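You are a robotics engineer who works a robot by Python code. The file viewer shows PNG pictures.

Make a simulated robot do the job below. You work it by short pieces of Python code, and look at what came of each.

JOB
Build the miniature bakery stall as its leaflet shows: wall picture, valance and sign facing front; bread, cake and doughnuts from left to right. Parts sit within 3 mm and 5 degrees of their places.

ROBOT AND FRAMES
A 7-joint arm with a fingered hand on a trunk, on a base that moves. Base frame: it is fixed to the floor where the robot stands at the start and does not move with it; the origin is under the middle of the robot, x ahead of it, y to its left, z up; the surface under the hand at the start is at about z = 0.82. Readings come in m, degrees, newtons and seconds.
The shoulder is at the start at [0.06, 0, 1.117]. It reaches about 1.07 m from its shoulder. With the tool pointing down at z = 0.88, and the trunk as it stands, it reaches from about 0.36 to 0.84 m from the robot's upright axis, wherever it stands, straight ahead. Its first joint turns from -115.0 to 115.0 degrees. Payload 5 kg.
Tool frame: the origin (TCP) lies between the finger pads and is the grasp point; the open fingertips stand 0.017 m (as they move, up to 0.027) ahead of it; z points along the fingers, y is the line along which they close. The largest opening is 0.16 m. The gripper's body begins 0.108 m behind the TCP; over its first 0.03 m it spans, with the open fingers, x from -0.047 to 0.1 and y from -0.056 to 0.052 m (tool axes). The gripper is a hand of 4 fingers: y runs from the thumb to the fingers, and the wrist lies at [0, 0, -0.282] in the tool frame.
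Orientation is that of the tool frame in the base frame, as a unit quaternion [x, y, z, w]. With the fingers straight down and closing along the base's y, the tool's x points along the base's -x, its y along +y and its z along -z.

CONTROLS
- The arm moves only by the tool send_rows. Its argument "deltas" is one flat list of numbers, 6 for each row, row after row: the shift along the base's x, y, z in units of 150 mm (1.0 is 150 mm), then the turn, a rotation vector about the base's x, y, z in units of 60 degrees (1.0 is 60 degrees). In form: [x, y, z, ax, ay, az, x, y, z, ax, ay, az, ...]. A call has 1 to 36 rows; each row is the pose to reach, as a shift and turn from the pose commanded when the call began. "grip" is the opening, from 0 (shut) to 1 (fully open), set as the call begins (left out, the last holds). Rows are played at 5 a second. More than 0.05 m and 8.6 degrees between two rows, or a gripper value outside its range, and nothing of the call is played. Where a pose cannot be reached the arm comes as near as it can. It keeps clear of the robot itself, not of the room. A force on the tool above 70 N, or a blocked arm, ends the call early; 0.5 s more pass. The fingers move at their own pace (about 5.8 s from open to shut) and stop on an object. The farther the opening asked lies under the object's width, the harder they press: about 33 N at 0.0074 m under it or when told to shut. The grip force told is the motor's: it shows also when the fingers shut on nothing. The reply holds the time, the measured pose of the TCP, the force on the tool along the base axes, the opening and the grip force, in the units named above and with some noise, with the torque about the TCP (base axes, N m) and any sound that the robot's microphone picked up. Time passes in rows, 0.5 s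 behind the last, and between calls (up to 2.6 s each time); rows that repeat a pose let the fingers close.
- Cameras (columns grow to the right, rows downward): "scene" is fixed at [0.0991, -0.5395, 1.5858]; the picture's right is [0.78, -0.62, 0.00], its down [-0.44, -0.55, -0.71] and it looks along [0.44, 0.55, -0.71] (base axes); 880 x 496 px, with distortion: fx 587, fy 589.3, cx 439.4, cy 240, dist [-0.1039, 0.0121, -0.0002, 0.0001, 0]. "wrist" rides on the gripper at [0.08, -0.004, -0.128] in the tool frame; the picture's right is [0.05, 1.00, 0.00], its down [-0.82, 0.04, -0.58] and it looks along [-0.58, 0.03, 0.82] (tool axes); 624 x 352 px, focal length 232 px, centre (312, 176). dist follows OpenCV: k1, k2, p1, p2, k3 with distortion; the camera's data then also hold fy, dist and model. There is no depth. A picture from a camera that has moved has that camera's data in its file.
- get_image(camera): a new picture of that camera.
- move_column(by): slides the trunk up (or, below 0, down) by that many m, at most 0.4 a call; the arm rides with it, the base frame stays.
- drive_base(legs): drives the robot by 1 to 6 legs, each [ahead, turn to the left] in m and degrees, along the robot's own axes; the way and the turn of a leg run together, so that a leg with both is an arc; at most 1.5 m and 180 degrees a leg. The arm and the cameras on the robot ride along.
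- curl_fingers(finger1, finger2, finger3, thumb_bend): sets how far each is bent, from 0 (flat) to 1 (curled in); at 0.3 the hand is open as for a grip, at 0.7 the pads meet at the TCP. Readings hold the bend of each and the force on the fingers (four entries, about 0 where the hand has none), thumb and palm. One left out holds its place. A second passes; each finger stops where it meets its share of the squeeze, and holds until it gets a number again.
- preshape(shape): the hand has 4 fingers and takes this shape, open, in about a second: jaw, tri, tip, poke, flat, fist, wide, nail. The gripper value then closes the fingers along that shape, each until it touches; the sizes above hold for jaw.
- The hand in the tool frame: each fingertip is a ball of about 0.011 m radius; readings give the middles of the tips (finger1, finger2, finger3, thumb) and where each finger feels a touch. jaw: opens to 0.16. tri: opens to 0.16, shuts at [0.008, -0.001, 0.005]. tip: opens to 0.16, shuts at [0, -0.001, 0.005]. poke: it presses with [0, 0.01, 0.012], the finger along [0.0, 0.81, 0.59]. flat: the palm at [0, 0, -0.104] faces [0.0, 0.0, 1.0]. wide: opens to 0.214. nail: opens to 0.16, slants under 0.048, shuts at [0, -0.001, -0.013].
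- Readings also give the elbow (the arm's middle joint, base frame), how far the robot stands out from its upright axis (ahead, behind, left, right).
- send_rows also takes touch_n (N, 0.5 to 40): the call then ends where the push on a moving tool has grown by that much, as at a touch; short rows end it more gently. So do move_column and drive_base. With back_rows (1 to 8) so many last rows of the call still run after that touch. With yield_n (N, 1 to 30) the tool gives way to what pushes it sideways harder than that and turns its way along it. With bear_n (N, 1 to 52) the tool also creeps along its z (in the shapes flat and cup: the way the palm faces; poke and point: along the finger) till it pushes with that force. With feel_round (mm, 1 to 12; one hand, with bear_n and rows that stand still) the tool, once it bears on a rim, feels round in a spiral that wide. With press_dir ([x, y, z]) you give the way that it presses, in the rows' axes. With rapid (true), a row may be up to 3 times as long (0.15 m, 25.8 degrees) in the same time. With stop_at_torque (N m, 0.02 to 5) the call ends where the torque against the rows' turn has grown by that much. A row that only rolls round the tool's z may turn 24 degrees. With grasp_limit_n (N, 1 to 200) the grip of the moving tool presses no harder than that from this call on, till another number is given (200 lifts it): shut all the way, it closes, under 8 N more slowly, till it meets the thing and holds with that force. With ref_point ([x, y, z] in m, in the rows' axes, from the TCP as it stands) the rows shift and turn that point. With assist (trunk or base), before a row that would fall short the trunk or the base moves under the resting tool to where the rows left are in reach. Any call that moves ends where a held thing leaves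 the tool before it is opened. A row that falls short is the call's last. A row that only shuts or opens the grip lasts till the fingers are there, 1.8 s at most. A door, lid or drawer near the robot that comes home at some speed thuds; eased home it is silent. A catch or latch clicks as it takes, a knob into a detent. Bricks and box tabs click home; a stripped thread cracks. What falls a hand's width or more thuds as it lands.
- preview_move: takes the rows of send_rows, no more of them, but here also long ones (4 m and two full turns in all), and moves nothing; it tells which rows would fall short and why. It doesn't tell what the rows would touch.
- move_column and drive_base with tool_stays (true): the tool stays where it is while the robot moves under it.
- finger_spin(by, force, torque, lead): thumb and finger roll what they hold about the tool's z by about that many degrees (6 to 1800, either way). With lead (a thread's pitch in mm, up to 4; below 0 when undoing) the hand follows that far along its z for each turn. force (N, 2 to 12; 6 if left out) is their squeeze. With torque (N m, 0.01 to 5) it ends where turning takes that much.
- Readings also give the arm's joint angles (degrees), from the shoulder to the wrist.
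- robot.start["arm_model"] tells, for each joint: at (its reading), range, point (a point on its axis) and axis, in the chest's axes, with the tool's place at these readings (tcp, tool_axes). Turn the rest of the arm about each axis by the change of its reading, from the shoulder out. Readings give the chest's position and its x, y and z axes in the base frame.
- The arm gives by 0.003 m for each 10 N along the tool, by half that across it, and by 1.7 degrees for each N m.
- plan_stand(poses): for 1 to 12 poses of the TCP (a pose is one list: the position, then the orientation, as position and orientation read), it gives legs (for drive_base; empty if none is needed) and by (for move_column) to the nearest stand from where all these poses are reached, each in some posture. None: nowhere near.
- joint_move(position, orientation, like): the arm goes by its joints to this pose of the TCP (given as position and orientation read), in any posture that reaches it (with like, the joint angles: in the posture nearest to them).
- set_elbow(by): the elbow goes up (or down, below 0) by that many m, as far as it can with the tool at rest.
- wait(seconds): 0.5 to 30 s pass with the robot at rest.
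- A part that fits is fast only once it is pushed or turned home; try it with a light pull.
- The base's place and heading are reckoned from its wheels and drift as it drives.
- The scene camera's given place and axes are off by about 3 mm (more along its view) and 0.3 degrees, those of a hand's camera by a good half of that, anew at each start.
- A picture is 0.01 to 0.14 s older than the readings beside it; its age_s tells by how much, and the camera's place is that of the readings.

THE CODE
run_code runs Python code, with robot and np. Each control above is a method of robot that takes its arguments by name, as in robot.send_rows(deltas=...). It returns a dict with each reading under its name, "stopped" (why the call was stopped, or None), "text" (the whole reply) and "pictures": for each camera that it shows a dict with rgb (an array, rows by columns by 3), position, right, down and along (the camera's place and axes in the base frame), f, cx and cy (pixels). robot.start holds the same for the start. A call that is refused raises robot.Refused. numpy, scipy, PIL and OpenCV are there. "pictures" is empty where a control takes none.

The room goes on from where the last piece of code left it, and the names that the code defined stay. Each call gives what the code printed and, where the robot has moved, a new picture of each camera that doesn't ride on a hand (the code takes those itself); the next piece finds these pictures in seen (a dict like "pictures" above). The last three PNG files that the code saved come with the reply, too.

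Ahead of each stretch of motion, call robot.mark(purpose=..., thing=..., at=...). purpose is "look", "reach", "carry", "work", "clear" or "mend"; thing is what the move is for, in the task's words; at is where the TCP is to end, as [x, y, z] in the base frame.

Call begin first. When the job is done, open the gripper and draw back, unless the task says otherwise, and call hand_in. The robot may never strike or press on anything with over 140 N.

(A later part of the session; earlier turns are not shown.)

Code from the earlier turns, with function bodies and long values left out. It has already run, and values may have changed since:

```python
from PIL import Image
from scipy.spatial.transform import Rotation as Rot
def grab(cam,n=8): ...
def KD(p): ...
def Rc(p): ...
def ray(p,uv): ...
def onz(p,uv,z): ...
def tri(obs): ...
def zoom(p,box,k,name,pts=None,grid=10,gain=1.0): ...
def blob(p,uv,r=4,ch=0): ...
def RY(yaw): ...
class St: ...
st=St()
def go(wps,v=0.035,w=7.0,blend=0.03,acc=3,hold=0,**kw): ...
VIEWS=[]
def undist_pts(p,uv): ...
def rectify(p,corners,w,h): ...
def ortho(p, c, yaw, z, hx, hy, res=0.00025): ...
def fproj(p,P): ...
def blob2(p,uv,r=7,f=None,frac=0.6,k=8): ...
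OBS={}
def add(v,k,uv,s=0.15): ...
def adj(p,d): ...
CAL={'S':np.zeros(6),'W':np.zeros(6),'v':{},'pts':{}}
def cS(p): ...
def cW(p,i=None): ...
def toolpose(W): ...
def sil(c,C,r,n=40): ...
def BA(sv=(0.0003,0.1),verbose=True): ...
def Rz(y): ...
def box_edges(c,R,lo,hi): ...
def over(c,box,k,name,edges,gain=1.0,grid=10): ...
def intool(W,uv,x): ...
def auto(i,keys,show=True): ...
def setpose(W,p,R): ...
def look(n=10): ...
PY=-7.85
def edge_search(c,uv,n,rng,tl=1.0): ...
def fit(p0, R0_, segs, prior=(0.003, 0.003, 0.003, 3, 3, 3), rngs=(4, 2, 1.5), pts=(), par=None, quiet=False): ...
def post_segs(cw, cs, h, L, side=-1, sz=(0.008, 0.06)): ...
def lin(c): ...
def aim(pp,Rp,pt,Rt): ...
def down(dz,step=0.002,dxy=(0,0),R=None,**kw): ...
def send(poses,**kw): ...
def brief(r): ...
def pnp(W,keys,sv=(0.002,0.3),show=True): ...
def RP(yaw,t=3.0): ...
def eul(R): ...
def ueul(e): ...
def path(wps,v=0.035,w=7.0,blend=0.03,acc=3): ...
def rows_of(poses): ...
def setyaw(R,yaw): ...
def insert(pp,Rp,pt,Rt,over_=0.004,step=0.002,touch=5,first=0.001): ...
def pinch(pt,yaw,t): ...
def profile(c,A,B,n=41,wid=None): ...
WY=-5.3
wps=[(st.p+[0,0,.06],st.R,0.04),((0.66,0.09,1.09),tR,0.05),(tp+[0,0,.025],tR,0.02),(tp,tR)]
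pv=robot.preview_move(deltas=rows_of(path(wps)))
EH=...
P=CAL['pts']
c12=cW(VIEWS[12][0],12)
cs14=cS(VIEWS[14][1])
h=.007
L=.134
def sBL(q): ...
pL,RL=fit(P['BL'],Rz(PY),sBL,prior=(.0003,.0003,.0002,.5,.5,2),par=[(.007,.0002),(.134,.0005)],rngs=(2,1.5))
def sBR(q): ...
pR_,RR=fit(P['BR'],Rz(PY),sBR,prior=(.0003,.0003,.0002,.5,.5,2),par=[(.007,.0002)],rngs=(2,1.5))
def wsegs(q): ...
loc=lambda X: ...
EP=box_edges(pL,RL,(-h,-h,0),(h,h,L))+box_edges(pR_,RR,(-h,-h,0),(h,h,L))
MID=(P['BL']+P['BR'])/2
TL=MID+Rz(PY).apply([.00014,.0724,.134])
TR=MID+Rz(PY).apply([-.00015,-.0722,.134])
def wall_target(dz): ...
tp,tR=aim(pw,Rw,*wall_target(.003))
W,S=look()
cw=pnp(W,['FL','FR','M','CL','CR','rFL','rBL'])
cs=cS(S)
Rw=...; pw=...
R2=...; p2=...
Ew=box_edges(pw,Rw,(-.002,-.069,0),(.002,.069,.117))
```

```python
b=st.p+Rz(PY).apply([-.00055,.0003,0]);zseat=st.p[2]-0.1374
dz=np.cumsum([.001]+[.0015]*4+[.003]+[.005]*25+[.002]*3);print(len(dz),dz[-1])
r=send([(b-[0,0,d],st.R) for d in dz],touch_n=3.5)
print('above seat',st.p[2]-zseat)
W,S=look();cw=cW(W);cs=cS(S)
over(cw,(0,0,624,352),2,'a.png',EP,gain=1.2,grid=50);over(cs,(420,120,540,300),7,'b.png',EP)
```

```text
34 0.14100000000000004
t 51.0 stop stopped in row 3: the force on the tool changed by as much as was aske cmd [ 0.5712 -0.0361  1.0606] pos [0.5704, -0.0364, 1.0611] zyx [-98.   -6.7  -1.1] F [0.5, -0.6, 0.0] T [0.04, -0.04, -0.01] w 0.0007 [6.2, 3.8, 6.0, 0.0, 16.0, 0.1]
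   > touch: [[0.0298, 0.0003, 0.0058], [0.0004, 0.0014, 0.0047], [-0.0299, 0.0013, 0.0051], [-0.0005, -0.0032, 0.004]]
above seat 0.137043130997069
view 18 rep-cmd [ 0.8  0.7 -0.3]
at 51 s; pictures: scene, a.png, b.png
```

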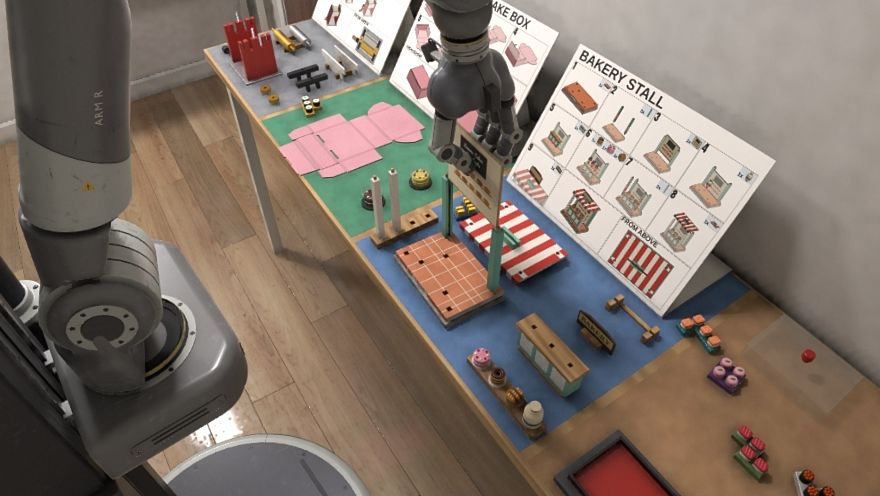

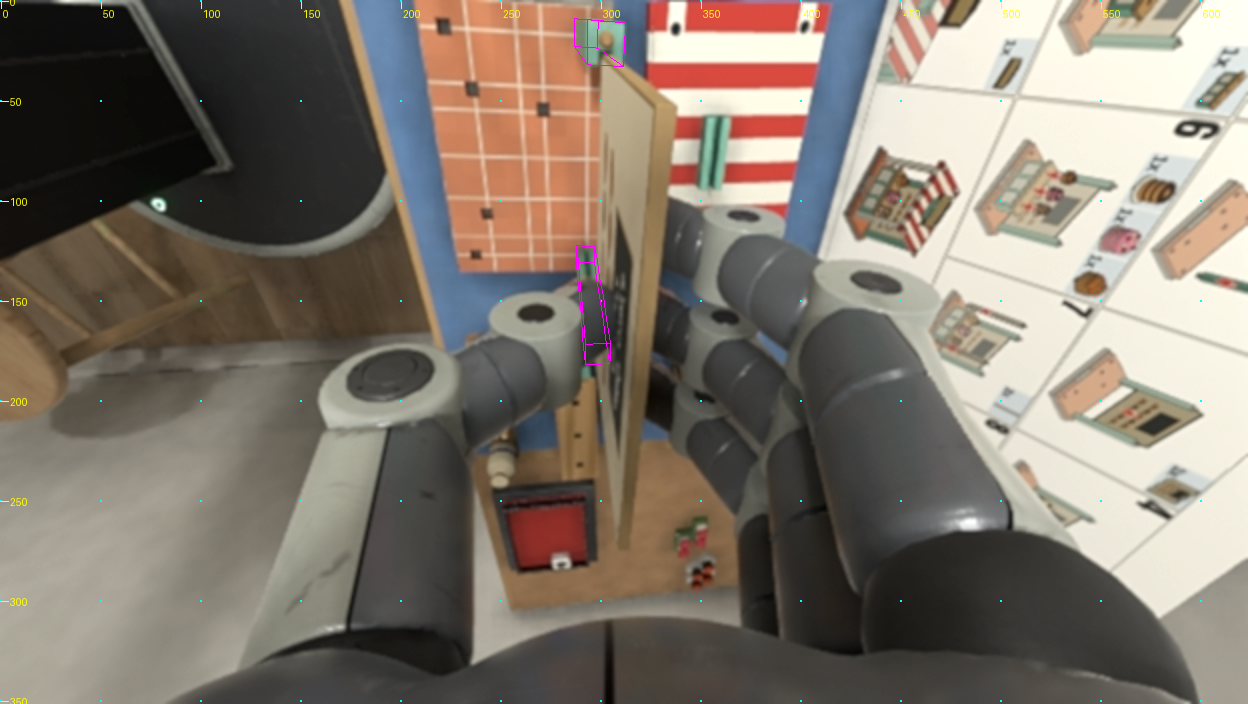

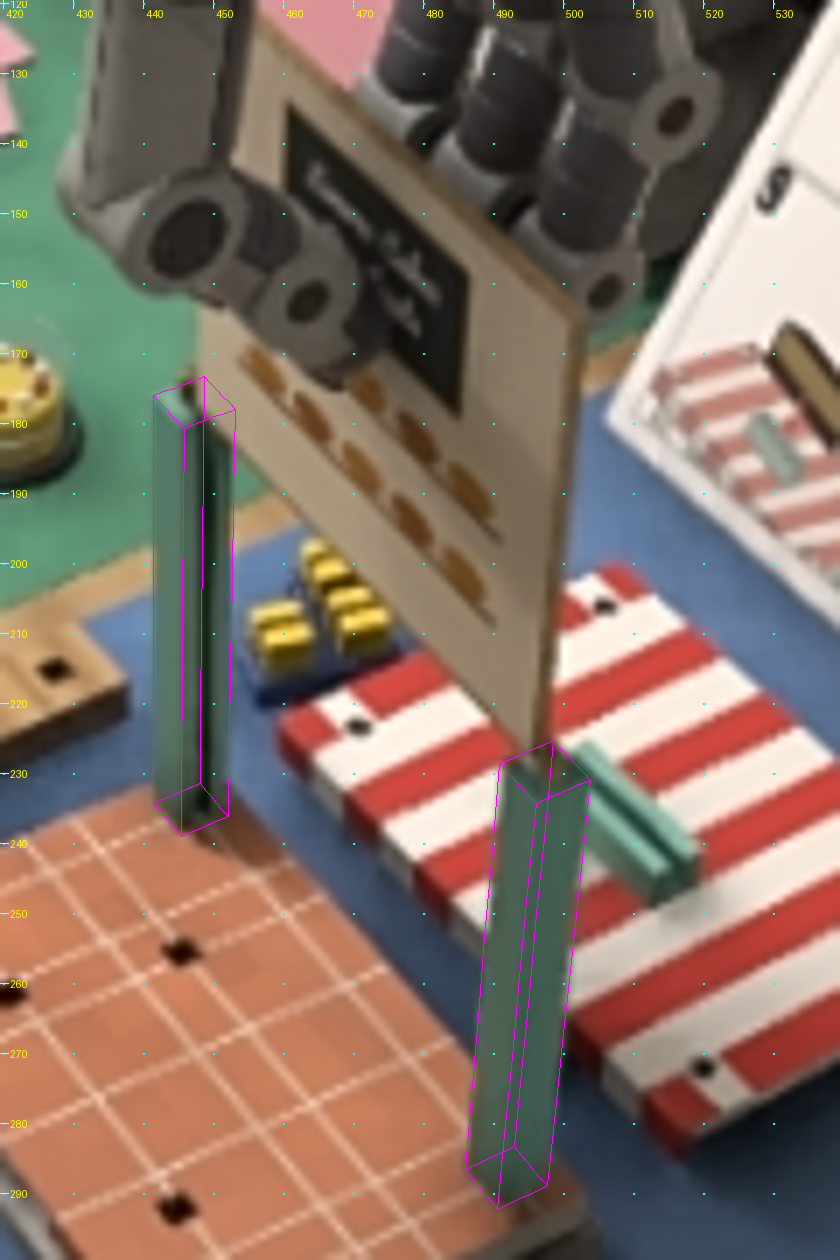

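```python
def wsegs(q):
    w,h,t=q[0]/2,q[1],q[2]/2
    return [(cw,(-t,w*.85,0),(-t,-w*.35,0),18),(cw,(t,w*.95,h),(t,-w*.9,h),24),(cw,(-t,-w,.015),(-t,-w,h-.03),10),(cw,(t,w,.015),(t,w,h-.005),10),(cw,(-t*.3,-w,h),(t*.3,-w,h),2),(cw,(-t*.5,w,0),(t*.3,w,0),2),
      (cs,(t,-w,.006),(t,-w,h-.01),14)]
for i in (17,18):
    W,S=VIEWS[i];cw=pnp(W,['FL','FR','M','CL','CR','rFL','rBL']);cs=cS(S)
    pw,Rw=fit(wall_target(0)[0]+[.0007,0,0],wall_target(0)[1],wsegs,prior=(.003,.003,.0002,1,2,3),par=[(.1385,.001),(.120,.002),(.004,.0003)],rngs=(2,1.5,1.2))
    print('wall ends',loc(pw+Rw.apply([0,fit.par[0]/2,0])),loc(pw+Rw.apply([0,-fit.par[0]/2,0])));WW,WH,WT=fit.par
    p2,R2=fit(pL,RL,[(cw,(-h,h*.7,L),(-h,-h*.7,L),6),(cw,(h,h*.8,L),(h,-h*.3,L),5),(cw,(-h*.7,h,L),(h*.7,h,L),6),(cw,(-h*.75,-h,L),(-h*.5,-h,L),3)],prior=(.002,.002,.0001,.01,.01,1),rngs=(2,1.5),quiet=True)
    print('left top',loc(p2+R2.apply([0,0,L])))
Ew=box_edges(pw,Rw,(-WT/2,-WW/2,0),(WT/2,WW/2,WH))
over(cs,(435,150,515,245),14,'a.png',Ew+EP);zoom(cw,(280,0,330,60),14,'b.png');over(cw,(275,160,325,290),9,'c.png',Ew+EP,gain=1.5)
```

```text
pnp tcp [ 0.5716 -0.0361  1.0607] vs cmd [ 0.29  0.18 -0.24] [0.   0.01 0.18] res [0.11 0.07 0.03 0.04 0.08 0.06 0.02]
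fit p [ 0.5709 -0.0362  0.9767] +- [0.13 0.15 0.2 ] rot xyz [ 0.   -0.27 -7.98] +- [0.08 0.1  0.05] par [0.1387 0.1203 0.0043]
 res [(16, -0.0, 0.12), (24, 0.01, 0.11), (10, -0.02, 0.13), (9, 0.07, 0.31), (2, 0.01, 0.03), (2, -0.02, 0.02), (13, -0.02, 0.2)]
wall ends [  0.87  68.96 134.05] [  0.56 -69.77 133.95]
left top [ -0.03  72.39 134.09]
pnp tcp [ 0.5715 -0.0358  1.0605] vs cmd [ 0.34  0.33 -0.05] [0.03 0.07 0.1 ] res [0.07 0.09 0.11 0.07 0.07 0.07 0.09]
fit p [ 0.5708 -0.0356  0.9767] +- [0.13 0.15 0.2 ] rot xyz [ 0.19 -0.24 -7.96] +- [0.09 0.1  0.05] par [0.1387 0.1202 0.0043]
 res [(15, -0.01, 0.11), (24, 0.0, 0.11), (10, -0.0, 0.14), (9, 0.05, 0.17), (2, -0.0, 0.03), (2, -0.12, 0.01), (14, -0.05, 0.27)]
wall ends [  0.67  69.47 134.27] [  0.4  -69.26 133.73]
left top [ -0.19  72.9  134.08]
at 51 s; pictures: a.png, b.png, c.png
```

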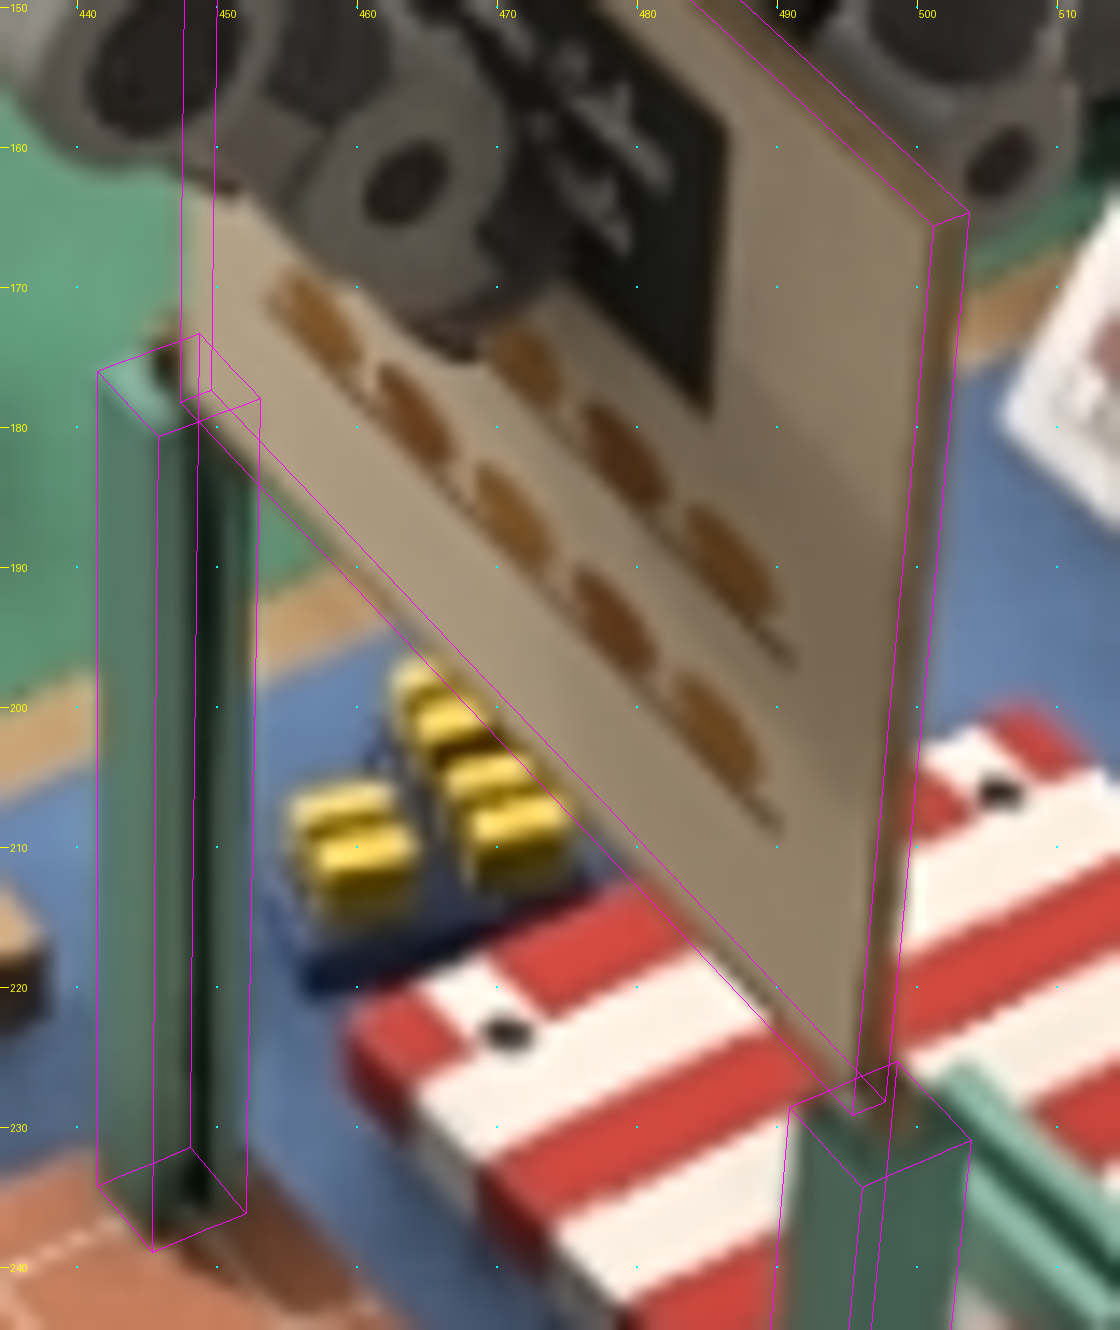

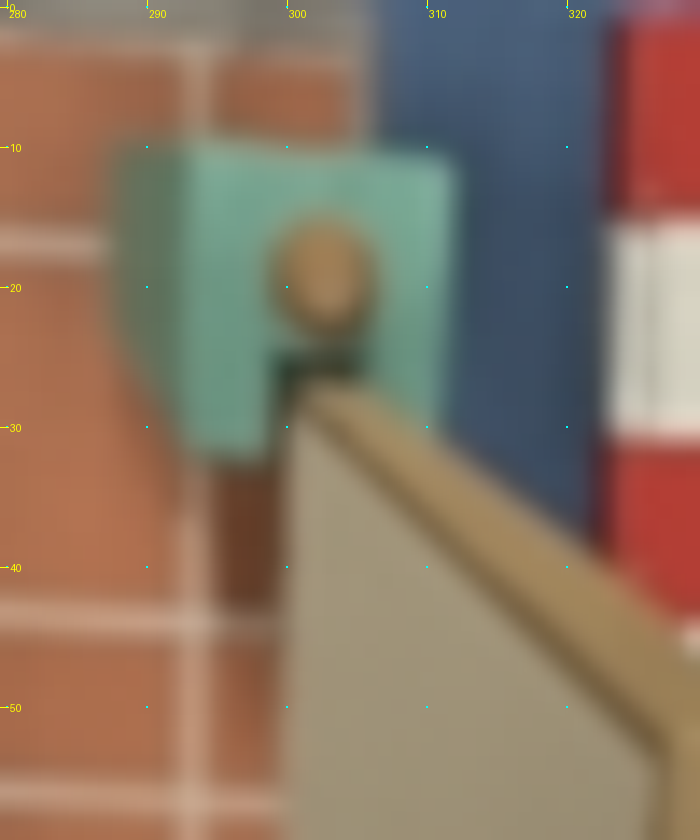

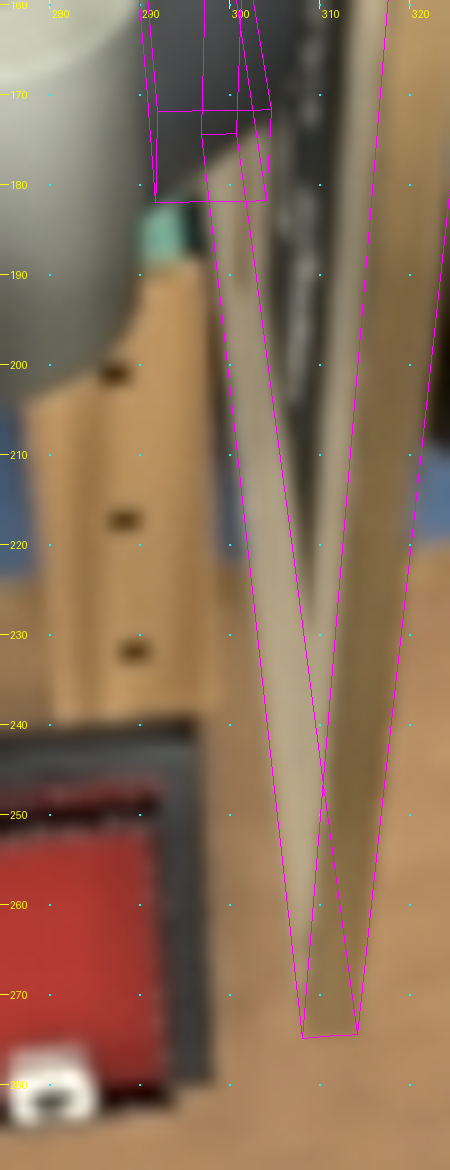

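```python
robot.mark(purpose='mend',thing='wall',at=list(st.p+[0,0,.002]))
r=send([(st.p+[0,0,.0012],st.R),(st.p+Rz(PY).apply([-.00065,0,.002]),st.R)])
def wallfit(dz):
    global W,S,cw,cs,pw,Rw
    W,S=look();cw=pnp(W,['FL','FR','M','CL','CR','rFL','rBL']);cs=cS(S)
    pw,Rw=fit(wall_target(dz)[0],wall_target(0)[1],wsegs,prior=(.003,.003,.002,1,2,3),par=[(.1387,.0002),(.1202,.0002),(.0043,.0001)],rngs=(2,1.5,1.2))
    print('wall ends',loc(pw+Rw.apply([0,fit.par[0]/2,0])),loc(pw+Rw.apply([0,-fit.par[0]/2,0])))
    p2,R2=fit(pL,RL,[(cw,(-h,h*.7,L),(-h,-h*.7,L),6),(cw,(h,h*.8,L),(h,-h*.3,L),5),(cw,(-h*.7,h,L),(h*.7,h,L),6),(cw,(-h*.75,-h,L),(-h*.5,-h,L),3)],prior=(.002,.002,.0001,.01,.01,1),rngs=(2,1.5),quiet=True)
    print('left top',loc(p2+R2.apply([0,0,L])))
    p2,R2=fit(P['BR'],Rz(PY),[(cs,(-h,h,.01),(-h,h,.125),16),(cs,(h,-h,.01),(h,-h,.125),16),(cs,(-h,-h,.01),(-h,-h,.125),16),(cw,(-h,h,.003),(-h,h,.03),6)],prior=(.0002,.0002,.0002,.2,.5,2),rngs=(2,1.5),quiet=True)
    print('right top',loc(p2+R2.apply([0,0,L])))
wallfit(.002)
zoom(cw,(280,0,330,60),14,'b.png');zoom(cw,(275,160,325,200),14,'c.png',gain=1.5)
```

```text
t 51.5 stop None cmd [ 0.5705 -0.0361  1.0626] pos [0.5704, -0.0348, 1.0612] zyx [-98.   -6.7  -1.1] F [0.1, 0.4, -0.3] T [0.0, -0.01, -0.03] w 0.0007 [6.1, 3.7, 6.0, 0.1, 15.9, 0.0]
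   > touch: [[0.031, 0.0015, 0.0048], [-0.0001, 0.0012, 0.005], [-0.0306, 0.0006, 0.0046], [0.0007, -0.0033, 0.0038]]
view 19 rep-cmd [ 0.9  0.4 -0.1]
pnp tcp [ 0.57   -0.0352  1.0625] vs cmd [-0.49  0.81 -0.1 ] [0.04 0.06 0.15] res [0.07 0.09 0.13 0.18 0.04 0.15 0.08]
fit p [ 0.5705 -0.0355  0.979 ] +- [0.17 0.23 0.33] rot xyz [-0.18 -0.77 -8.07] +- [0.14 0.1  0.07] par [0.1378 0.1201 0.0043]
 res [(11, 0.28, 0.59), (24, 0.08, 0.25), (9, -0.53, 0.29), (10, -0.16, 0.29), (2, 0.19, 0.05), (2, 0.49, 0.06), (13, 0.17, 0.28)]
wall ends [  0.49  69.13 136.23] [ -0.05 -68.67 136.39]
left top [  0.07  72.26 134.09]
right top [ -0.27 -72.15 133.97]
at 52 s; pictures: scene, b.png, c.png
```

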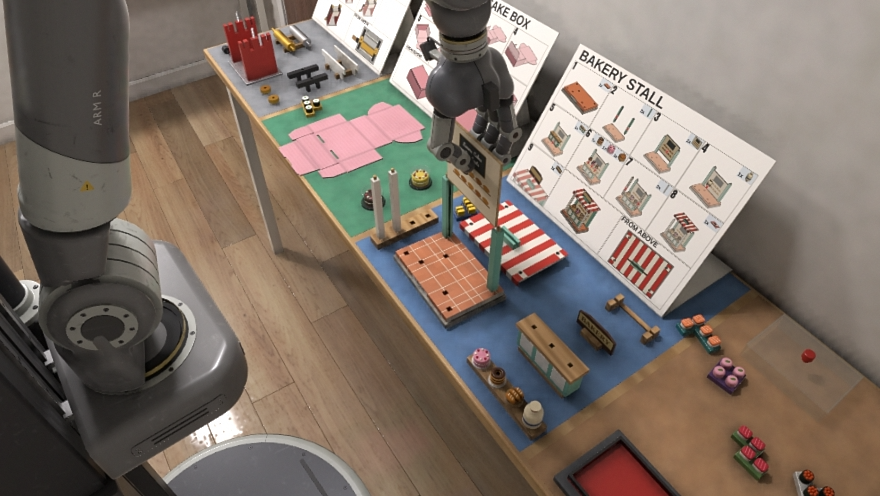

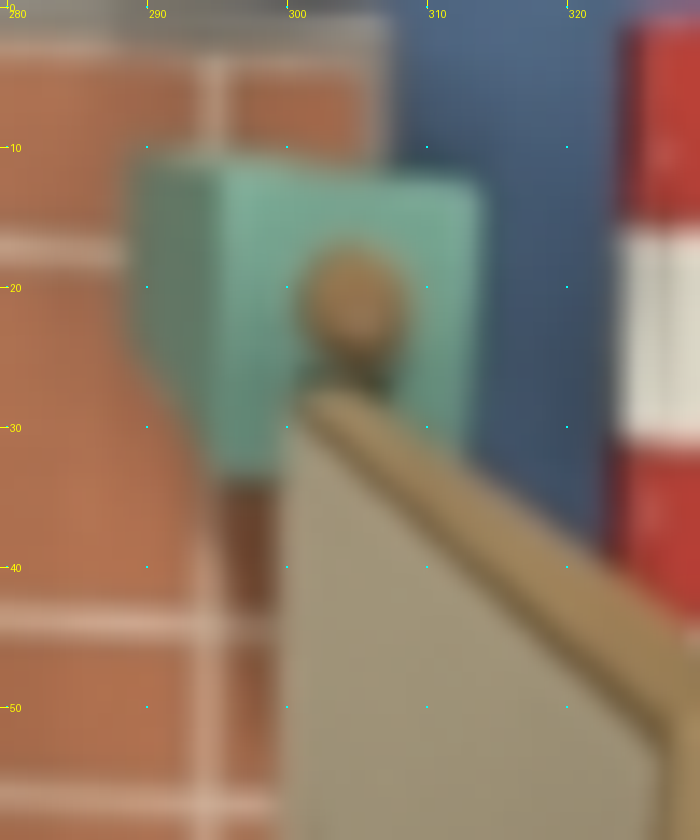

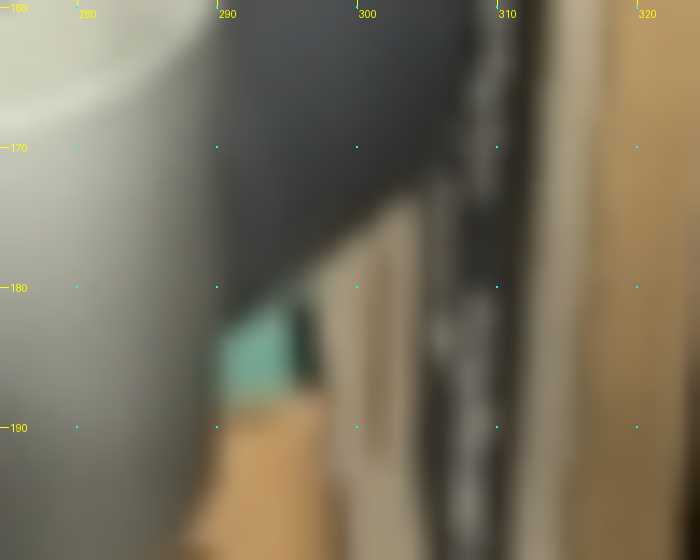

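```python
def camT(c): return np.array(c['position']),Rot.from_matrix(Rc(c).T)
def carry_pose(c1,p,R,c2):
    a,A=camT(c1);b,B=camT(c2);D=B*A.inv();return b+D.apply(p-a),D*R
cwn,csn=cw,cs
cw=pnp(VIEWS[18][0],['FL','FR','M','CL','CR','rFL','rBL']);cs=cS(VIEWS[18][1])
PAR=[(.1387,.0002),(.1202,.0002),(.0043,.0001)]
pw,Rw=fit(wall_target(0)[0]+[.0007,0,0],wall_target(0)[1],wsegs,prior=(.003,.003,.0002,1,2,3),par=PAR,rngs=(2,1.5,1.2))
REF=(cw,pw,Rw);cw,cs=cwn,csn
pw,Rw=carry_pose(*REF,cw);print('carried',loc(pw+Rw.apply([0,.0693,0])),loc(pw+Rw.apply([0,-.0693,0])))
pw,Rw=fit(pw,Rw,wsegs,prior=(.001,.001,.0005,.5,.5,.5),par=PAR,rngs=(1.5,1.2))
print('fit',loc(pw+Rw.apply([0,.0693,0])),loc(pw+Rw.apply([0,-.0693,0])))
```

```text
pnp tcp [ 0.5715 -0.0358  1.0605] vs cmd [ 0.34  0.33 -0.05] [0.03 0.07 0.1 ] res [0.07 0.09 0.11 0.07 0.07 0.07 0.09]
fit p [ 0.5708 -0.0356  0.9767] +- [0.08 0.13 0.16] rot xyz [ 0.19 -0.24 -7.96] +- [0.09 0.06 0.04] par [0.1387 0.1202 0.0043]
 res [(15, -0.02, 0.11), (24, 0.0, 0.11), (10, 0.0, 0.14), (9, 0.05, 0.17), (2, -0.01, 0.03), (2, -0.11, 0.01), (14, -0.05, 0.27)]
carried [ -0.91  69.8  136.24] [ -1.05 -68.8  135.67]
fit p [ 0.569  -0.0353  0.9786] +- [0.09 0.14 0.24] rot xyz [-0.06  0.04 -7.91] +- [0.09 0.07 0.05] par [0.1386 0.1202 0.0043]
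 res [(14, -0.06, 0.24), (24, -0.0, 0.15), (9, 0.09, 0.2), (10, 0.05, 0.34), (2, -0.0, 0.05), (2, -0.07, 0.04), (13, 0.04, 0.09)]
fit [ -1.25  69.53 135.84] [ -1.4  -69.07 136.  ]
at 52 s; pictures: none, as the robot has not moved
```

```python
REF=(cw,pw,Rw)
def wallfit():
    global W,S,cw,cs,pw,Rw
    W,S=look();cw=pnp(W,['FL','FR','M','CL','CR','rFL','rBL']);cs=cS(S)
    pw,Rw=carry_pose(*REF,cw);print('carried',loc(pw+Rw.apply([0,.0693,0])),loc(pw+Rw.apply([0,-.0693,0])))
    pw,Rw=fit(pw,Rw,wsegs,prior=(.001,.001,.0005,.5,.5,.5),par=PAR,rngs=(1.5,1.2))
    print('wall ends',loc(pw+Rw.apply([0,fit.par[0]/2,0])),loc(pw+Rw.apply([0,-fit.par[0]/2,0])))
    p2,R2=fit(pL,RL,[(cw,(-h,h*.7,L),(-h,-h*.7,L),6),(cw,(h,h*.8,L),(h,-h*.3,L),5),(cw,(-h*.7,h,L),(h*.7,h,L),6),(cw,(-h*.75,-h,L),(-h*.5,-h,L),3)],prior=(.002,.002,.0001,.01,.01,1),rngs=(2,1.5),quiet=True)
    print('left top',loc(p2+R2.apply([0,0,L])))
robot.mark(purpose='carry',thing='wall',at=[0.5716,-0.036,0.927])
r=send([(st.p+Rz(PY).apply([.00115,-.00015,-.0006]),st.R)])
wallfit()
zoom(cw,(280,0,330,60),10,'b.png');zoom(cw,(275,160,325,200),10,'c.png',gain=1.5)
```

```text
t 52.2 stop None cmd [ 0.5716 -0.0364  1.062 ] pos [0.571, -0.0357, 1.0614] zyx [-98.   -6.7  -1.3] F [0.2, -0.8, -0.5] T [0.0, 0.01, -0.01] w 0.0011 [6.3, 3.5, 6.5, 0.0, 16.3, 0.0]
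   > touch: [[0.0306, 0.0012, 0.0057], [-0.0003, 0.0012, 0.0052], [-0.03, -0.0004, 0.0055], [0.0001, -0.0026, 0.0036]]
view 20 rep-cmd [0.4 1.1 0.7]
pnp tcp [ 0.5716 -0.0356  1.0626] vs cmd [-0.01  0.74  0.65] [-0.02  0.17  0.14] res [0.07 0.09 0.11 0.04 0.04 0.09 0.03]
carried [  0.25  69.27 135.9 ] [  0.08 -69.33 136.25]
fit p [ 0.5705 -0.0363  0.979 ] +- [0.09 0.14 0.25] rot xyz [-0.56  0.04 -8.32] +- [0.09 0.07 0.05] par [0.1385 0.1202 0.0042]
 res [(14, -0.02, 0.15), (23, 0.0, 0.13), (10, 0.08, 0.19), (10, 0.02, 0.25), (2, -0.02, 0.02), (2, -0.08, 0.04), (14, 0.03, 0.24)]
wall ends [  0.91  68.68 135.63] [ -0.22 -69.76 136.99]
left top [  0.32  72.49 134.08]
at 52 s; pictures: scene, b.png, c.png
```

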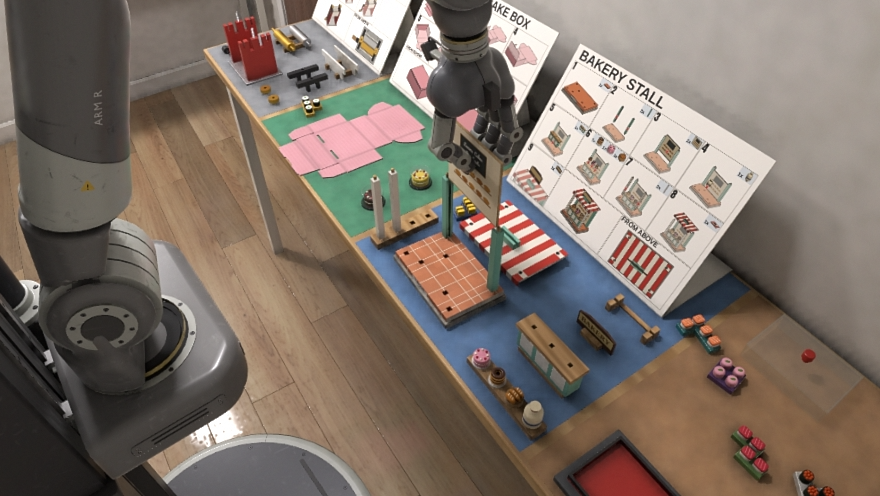

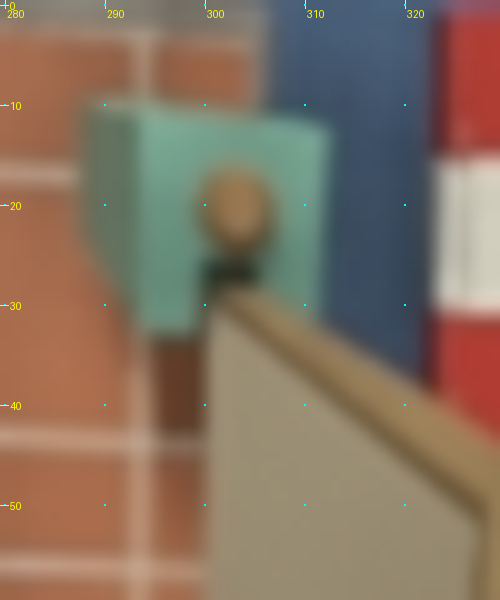

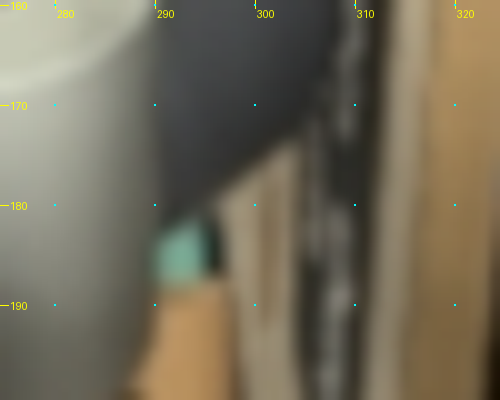

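```python
wallfit()
ims=[np.asarray(zoom(VIEWS[i][0],(285,5,345,65),6,None)) for i in(16,17,18,19,20)]
ims2=[np.asarray(zoom(VIEWS[i][0],(275,170,335,285),6,None,gain=1.4)) for i in(16,17,18,19,20)]
ims3=[np.asarray(zoom(VIEWS[i][1],(487,218,507,238),18,None,gain=1.3)) for i in(16,17,18,19,20)]
Image.fromarray(np.vstack([np.hstack(ims),np.hstack(ims2),np.hstack(ims3)])).save('a.png')
```

```text
view 21 rep-cmd [0.4 1.1 0.7]
pnp tcp [ 0.5716 -0.0356  1.0626] vs cmd [-0.01  0.73  0.65] [-0.01  0.17  0.14] res [0.07 0.09 0.11 0.03 0.05 0.09 0.03]
carried [  0.25  69.26 135.9 ] [  0.08 -69.34 136.25]
fit p [ 0.5705 -0.0362  0.979 ] +- [0.09 0.14 0.25] rot xyz [-0.56  0.04 -8.31] +- [0.09 0.07 0.05] par [0.1384 0.1202 0.0042]
 res [(14, -0.02, 0.15), (23, -0.0, 0.14), (10, 0.09, 0.18), (10, 0.03, 0.26), (2, -0.02, 0.01), (2, -0.09, 0.04), (14, 0.03, 0.24)]
wall ends [  0.91  68.67 135.63] [ -0.21 -69.76 136.99]
left top [  0.33  72.48 134.08]
at 52 s; pictures: a.png
```

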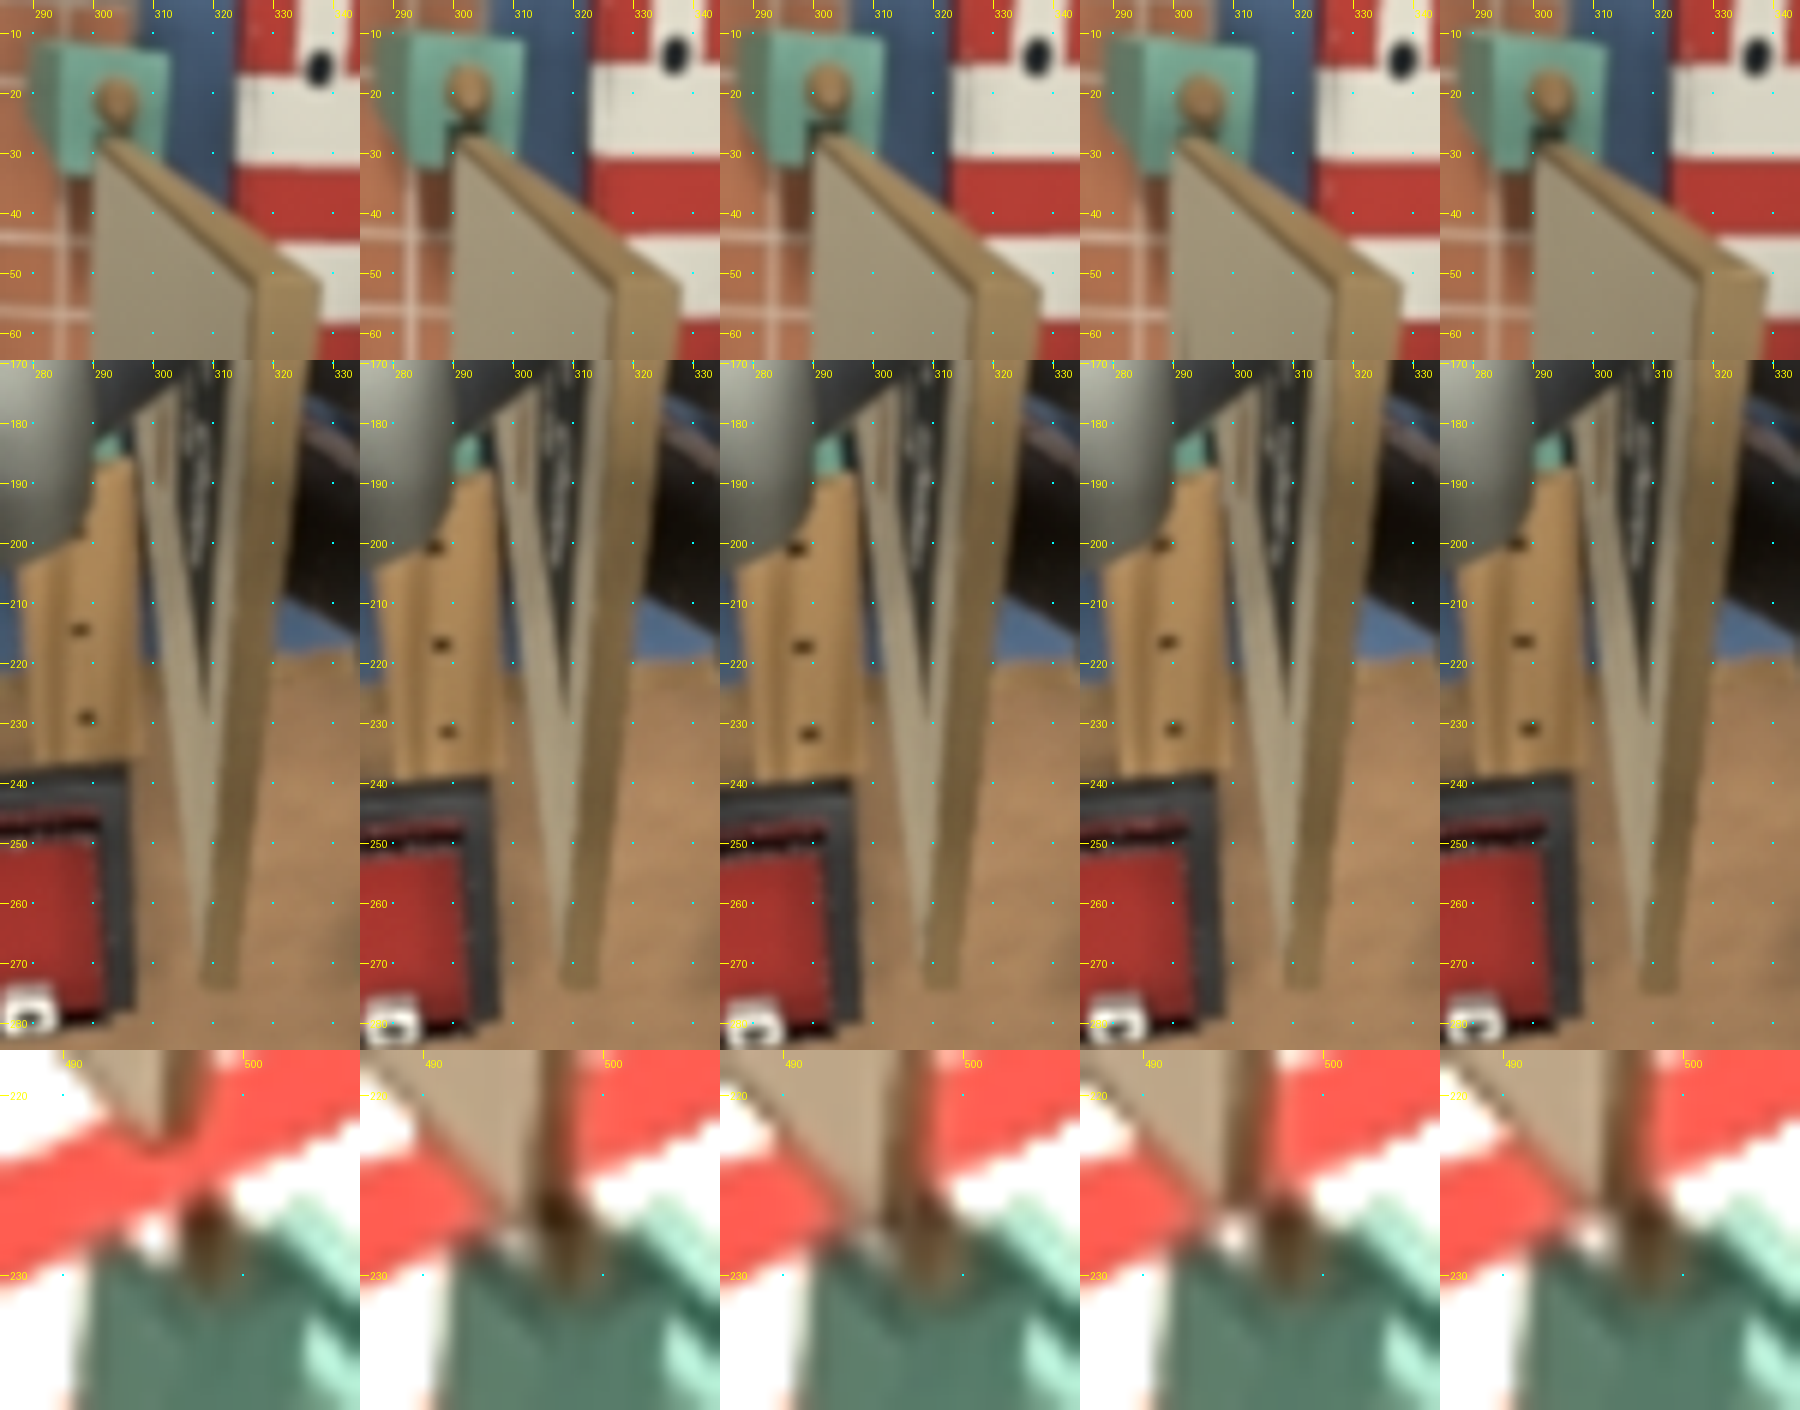

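```python
b1,R1=aim(pw,Rw,pw+Rz(PY).apply([-.00033,.0005,0]),Rz(.23)*Rw)
b2,R2=aim(pw,Rw,pw+Rz(PY).apply([-.00033,.0005,0]),Rz(-7.95))
print(b1-st.p,b2-st.p)
zseat=b2[2]-0.1363
dz=np.cumsum([0]+[.0012]*5+[.002,.003]+[.005]*24+[.003,.002,.002,.002]);print(len(dz),dz[-1])
ps=[]
for d in dz:
    t=np.clip((d-.006)/.025,0,1);ps.append((b1*(1-t)+b2*t-[0,0,d],ueul(eul(R1)*(1-t)+eul(R2)*t)))
r=send(ps,touch_n=3)
print('above seat',st.p[2]-zseat)
if st.p[2]-zseat>.125:
    REF=(cw,pw,Rw);wallfit()
else:
    W,S=look();cw=cW(W);cs=cS(S)
over(cw,(0,0,624,352),2,'a.png',EP,gain=1.2,grid=50);over(cs,(420,120,540,300),7,'b.png',EP);zoom(cw,(280,0,330,60),10,'c.png')
```

```text
[-0.0003  0.0005  0.    ] [-0.0003 -0.0003 -0.    ]
36 0.14000000000000004
t 54.8 stop stopped in row 10: the force on the tool changed by as much as was ask cmd [ 0.5714 -0.036   1.0501] pos [0.571, -0.0348, 1.0498] zyx [-97.9  -6.9  -0.7] F [-0.3, -1.0, -0.4] T [0.04, 0.03, -0.01] w 0.0011 [7.0, 3.2, 6.5, 0.1, 16.6, 0.0]
   > touch: [[0.0299, -0.0009, 0.0051], [0.0004, 0.001, 0.0069], [-0.0304, 0.0007, 0.0055], [-0.0002, -0.0035, 0.0043]]
above seat 0.12437193603202112
view 22 rep-cmd [0.2 0.4 0.6]
at 55 s; pictures: scene, a.png, b.png, c.png
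```

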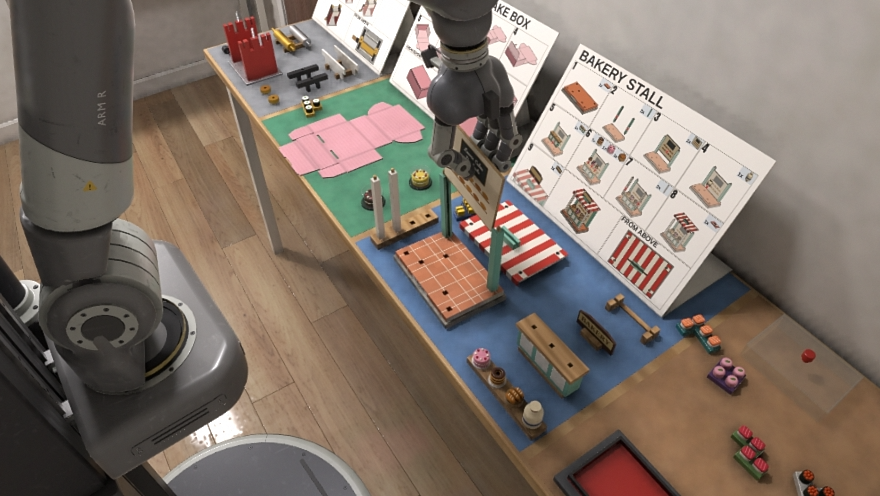

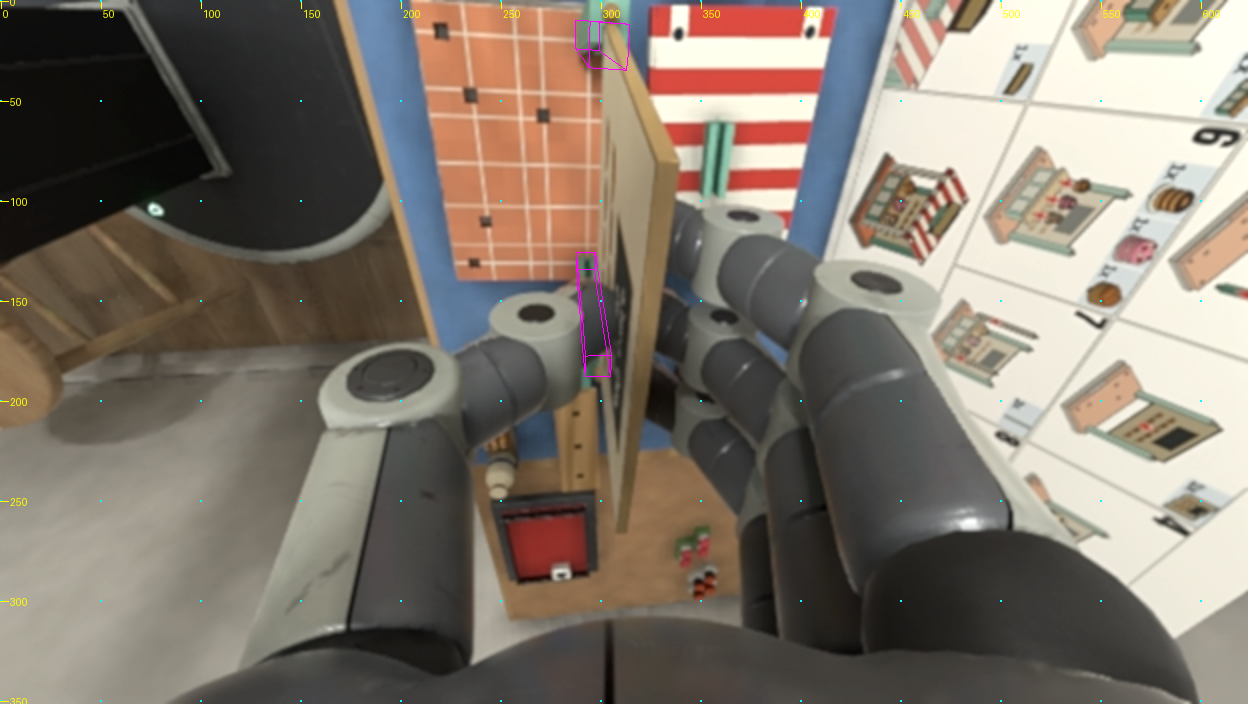

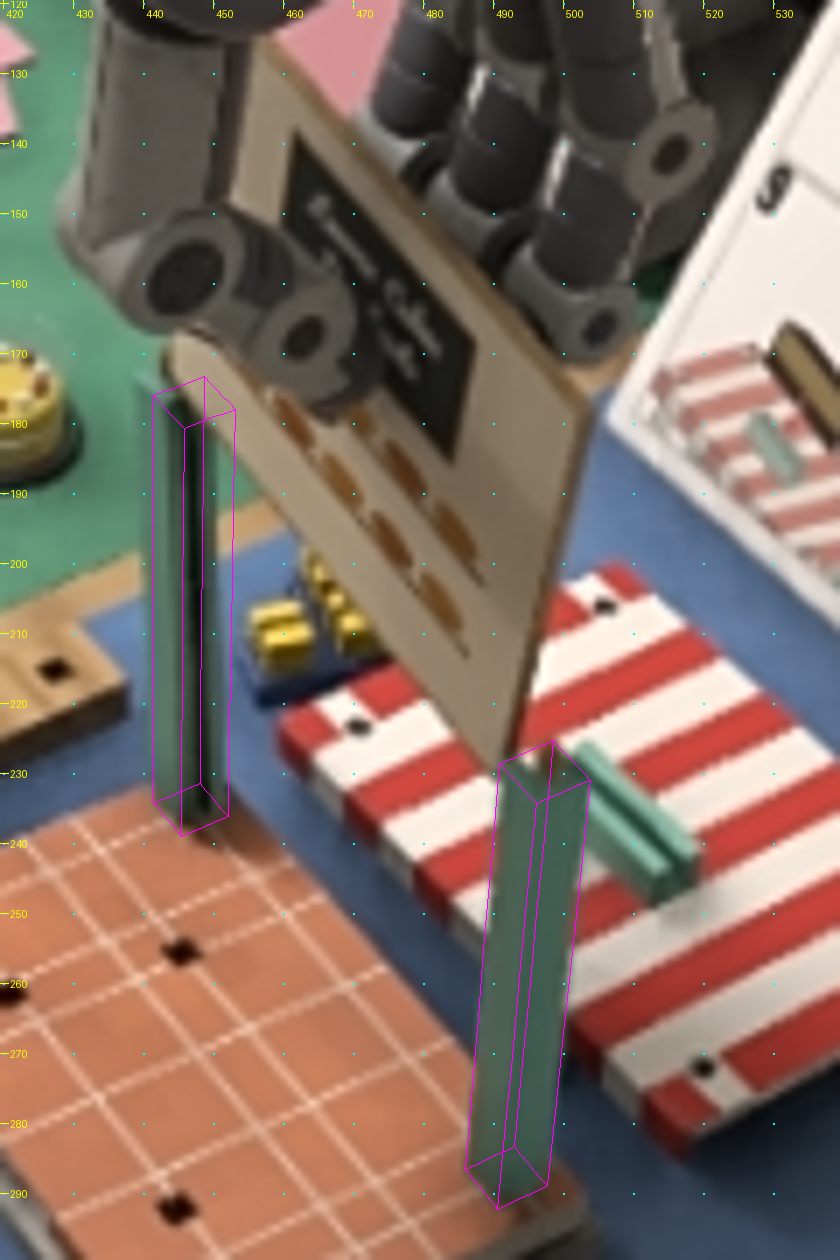

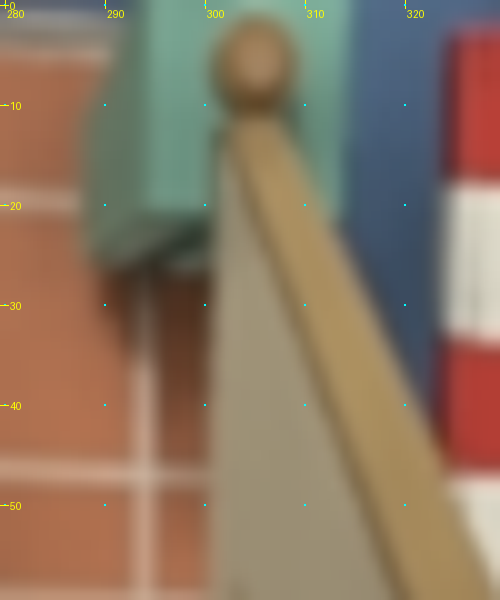

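```python
W,S=VIEWS[22];cw=pnp(W,['FL','FR','M','CL','CR','rFL','rBL']);cs=cS(S)
w_,h_,t_=.0693,.1202,.00215
pts=[(cw,(-t_,w_,0),(301.8,12),1),(cw,(-t_,w_,h_),(328,80.5),1),(cw,(t_,w_,h_),(339.5,81),1),(cw,(0,-w_,h_),(310.5,266),1),(cs,(-t_,-w_,0),(490.5,230),1),(cs,(t_,-w_,h_),(504.3,177),1)]
pw,Rw=fit(MID+[0,.01,.125],Rz(PY)*Rot.from_euler('x',8,degrees=True),[],pts=pts,prior=(.01,.01,.01,10,10,10),rngs=(1,))
pw,Rw=fit(pw,Rw,wsegs,prior=(.002,.002,.002,1,1,1),par=PAR,rngs=(2,1.5,1.2))
def ends(): print('wall ends',loc(pw+Rw.apply([0,.0693,0])),loc(pw+Rw.apply([0,-.0693,0])),'rot',np.round((Rz(PY).inv()*Rw).as_rotvec(degrees=True),2))
ends()
Ew=box_edges(pw,Rw,(-t_,-w_,0),(t_,w_,h_))
over(cs,(430,120,520,245),9,'a.png',Ew);over(cw,(275,0,355,280),4,'b.png',Ew,gain=1.3)
for k in('FL','FR','CL','CR','M'): print(k,blob2(S,OBS[('S',k)][0],5)-OBS[('S',k)][0])
```

```text
pnp tcp [ 0.5714 -0.0346  1.0508] vs cmd [0.   1.4  0.72] [ 0.19 -0.03 -0.08] res [0.07 0.07 0.12 0.16 0.09 0.03 0.05]
fit p [ 0.5731 -0.0238  0.9683] +- [0.73 0.69 1.08] rot xyz [ 8.41 -1.79 -7.1 ] +- [0.27 0.36 0.3 ] par []
 res [(2, -0.06, 0.09), (2, -0.09, 0.1), (2, 0.05, 0.12), (2, 0.12, 0.13), (2, 0.39, 0.34), (2, 0.2, 0.01)]
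fit p [ 0.5727 -0.0236  0.968 ] +- [0.08 0.13 0.28] rot xyz [ 8.48 -1.63 -7.22] +- [0.09 0.06 0.04] par [0.1387 0.1202 0.0043]
 res [(14, -0.03, 0.12), (24, -0.0, 0.12), (8, 0.01, 0.14), (10, 0.11, 0.33), (2, -0.01, 0.01), (2, -0.08, 0.03), (13, -0.05, 0.32)]
wall ends [  0.08  80.84 135.75] [  1.4  -56.19 114.99] rot [ 8.62 -0.5   0.51]
FL [-0.0367  0.0068]
FR [-0.0008 -0.0117]
CL [-0.0114  0.0131]
CR [-0.0761 -0.024 ]
M [-0.1203  0.0649]
at 55 s; pictures: a.png, b.png
```

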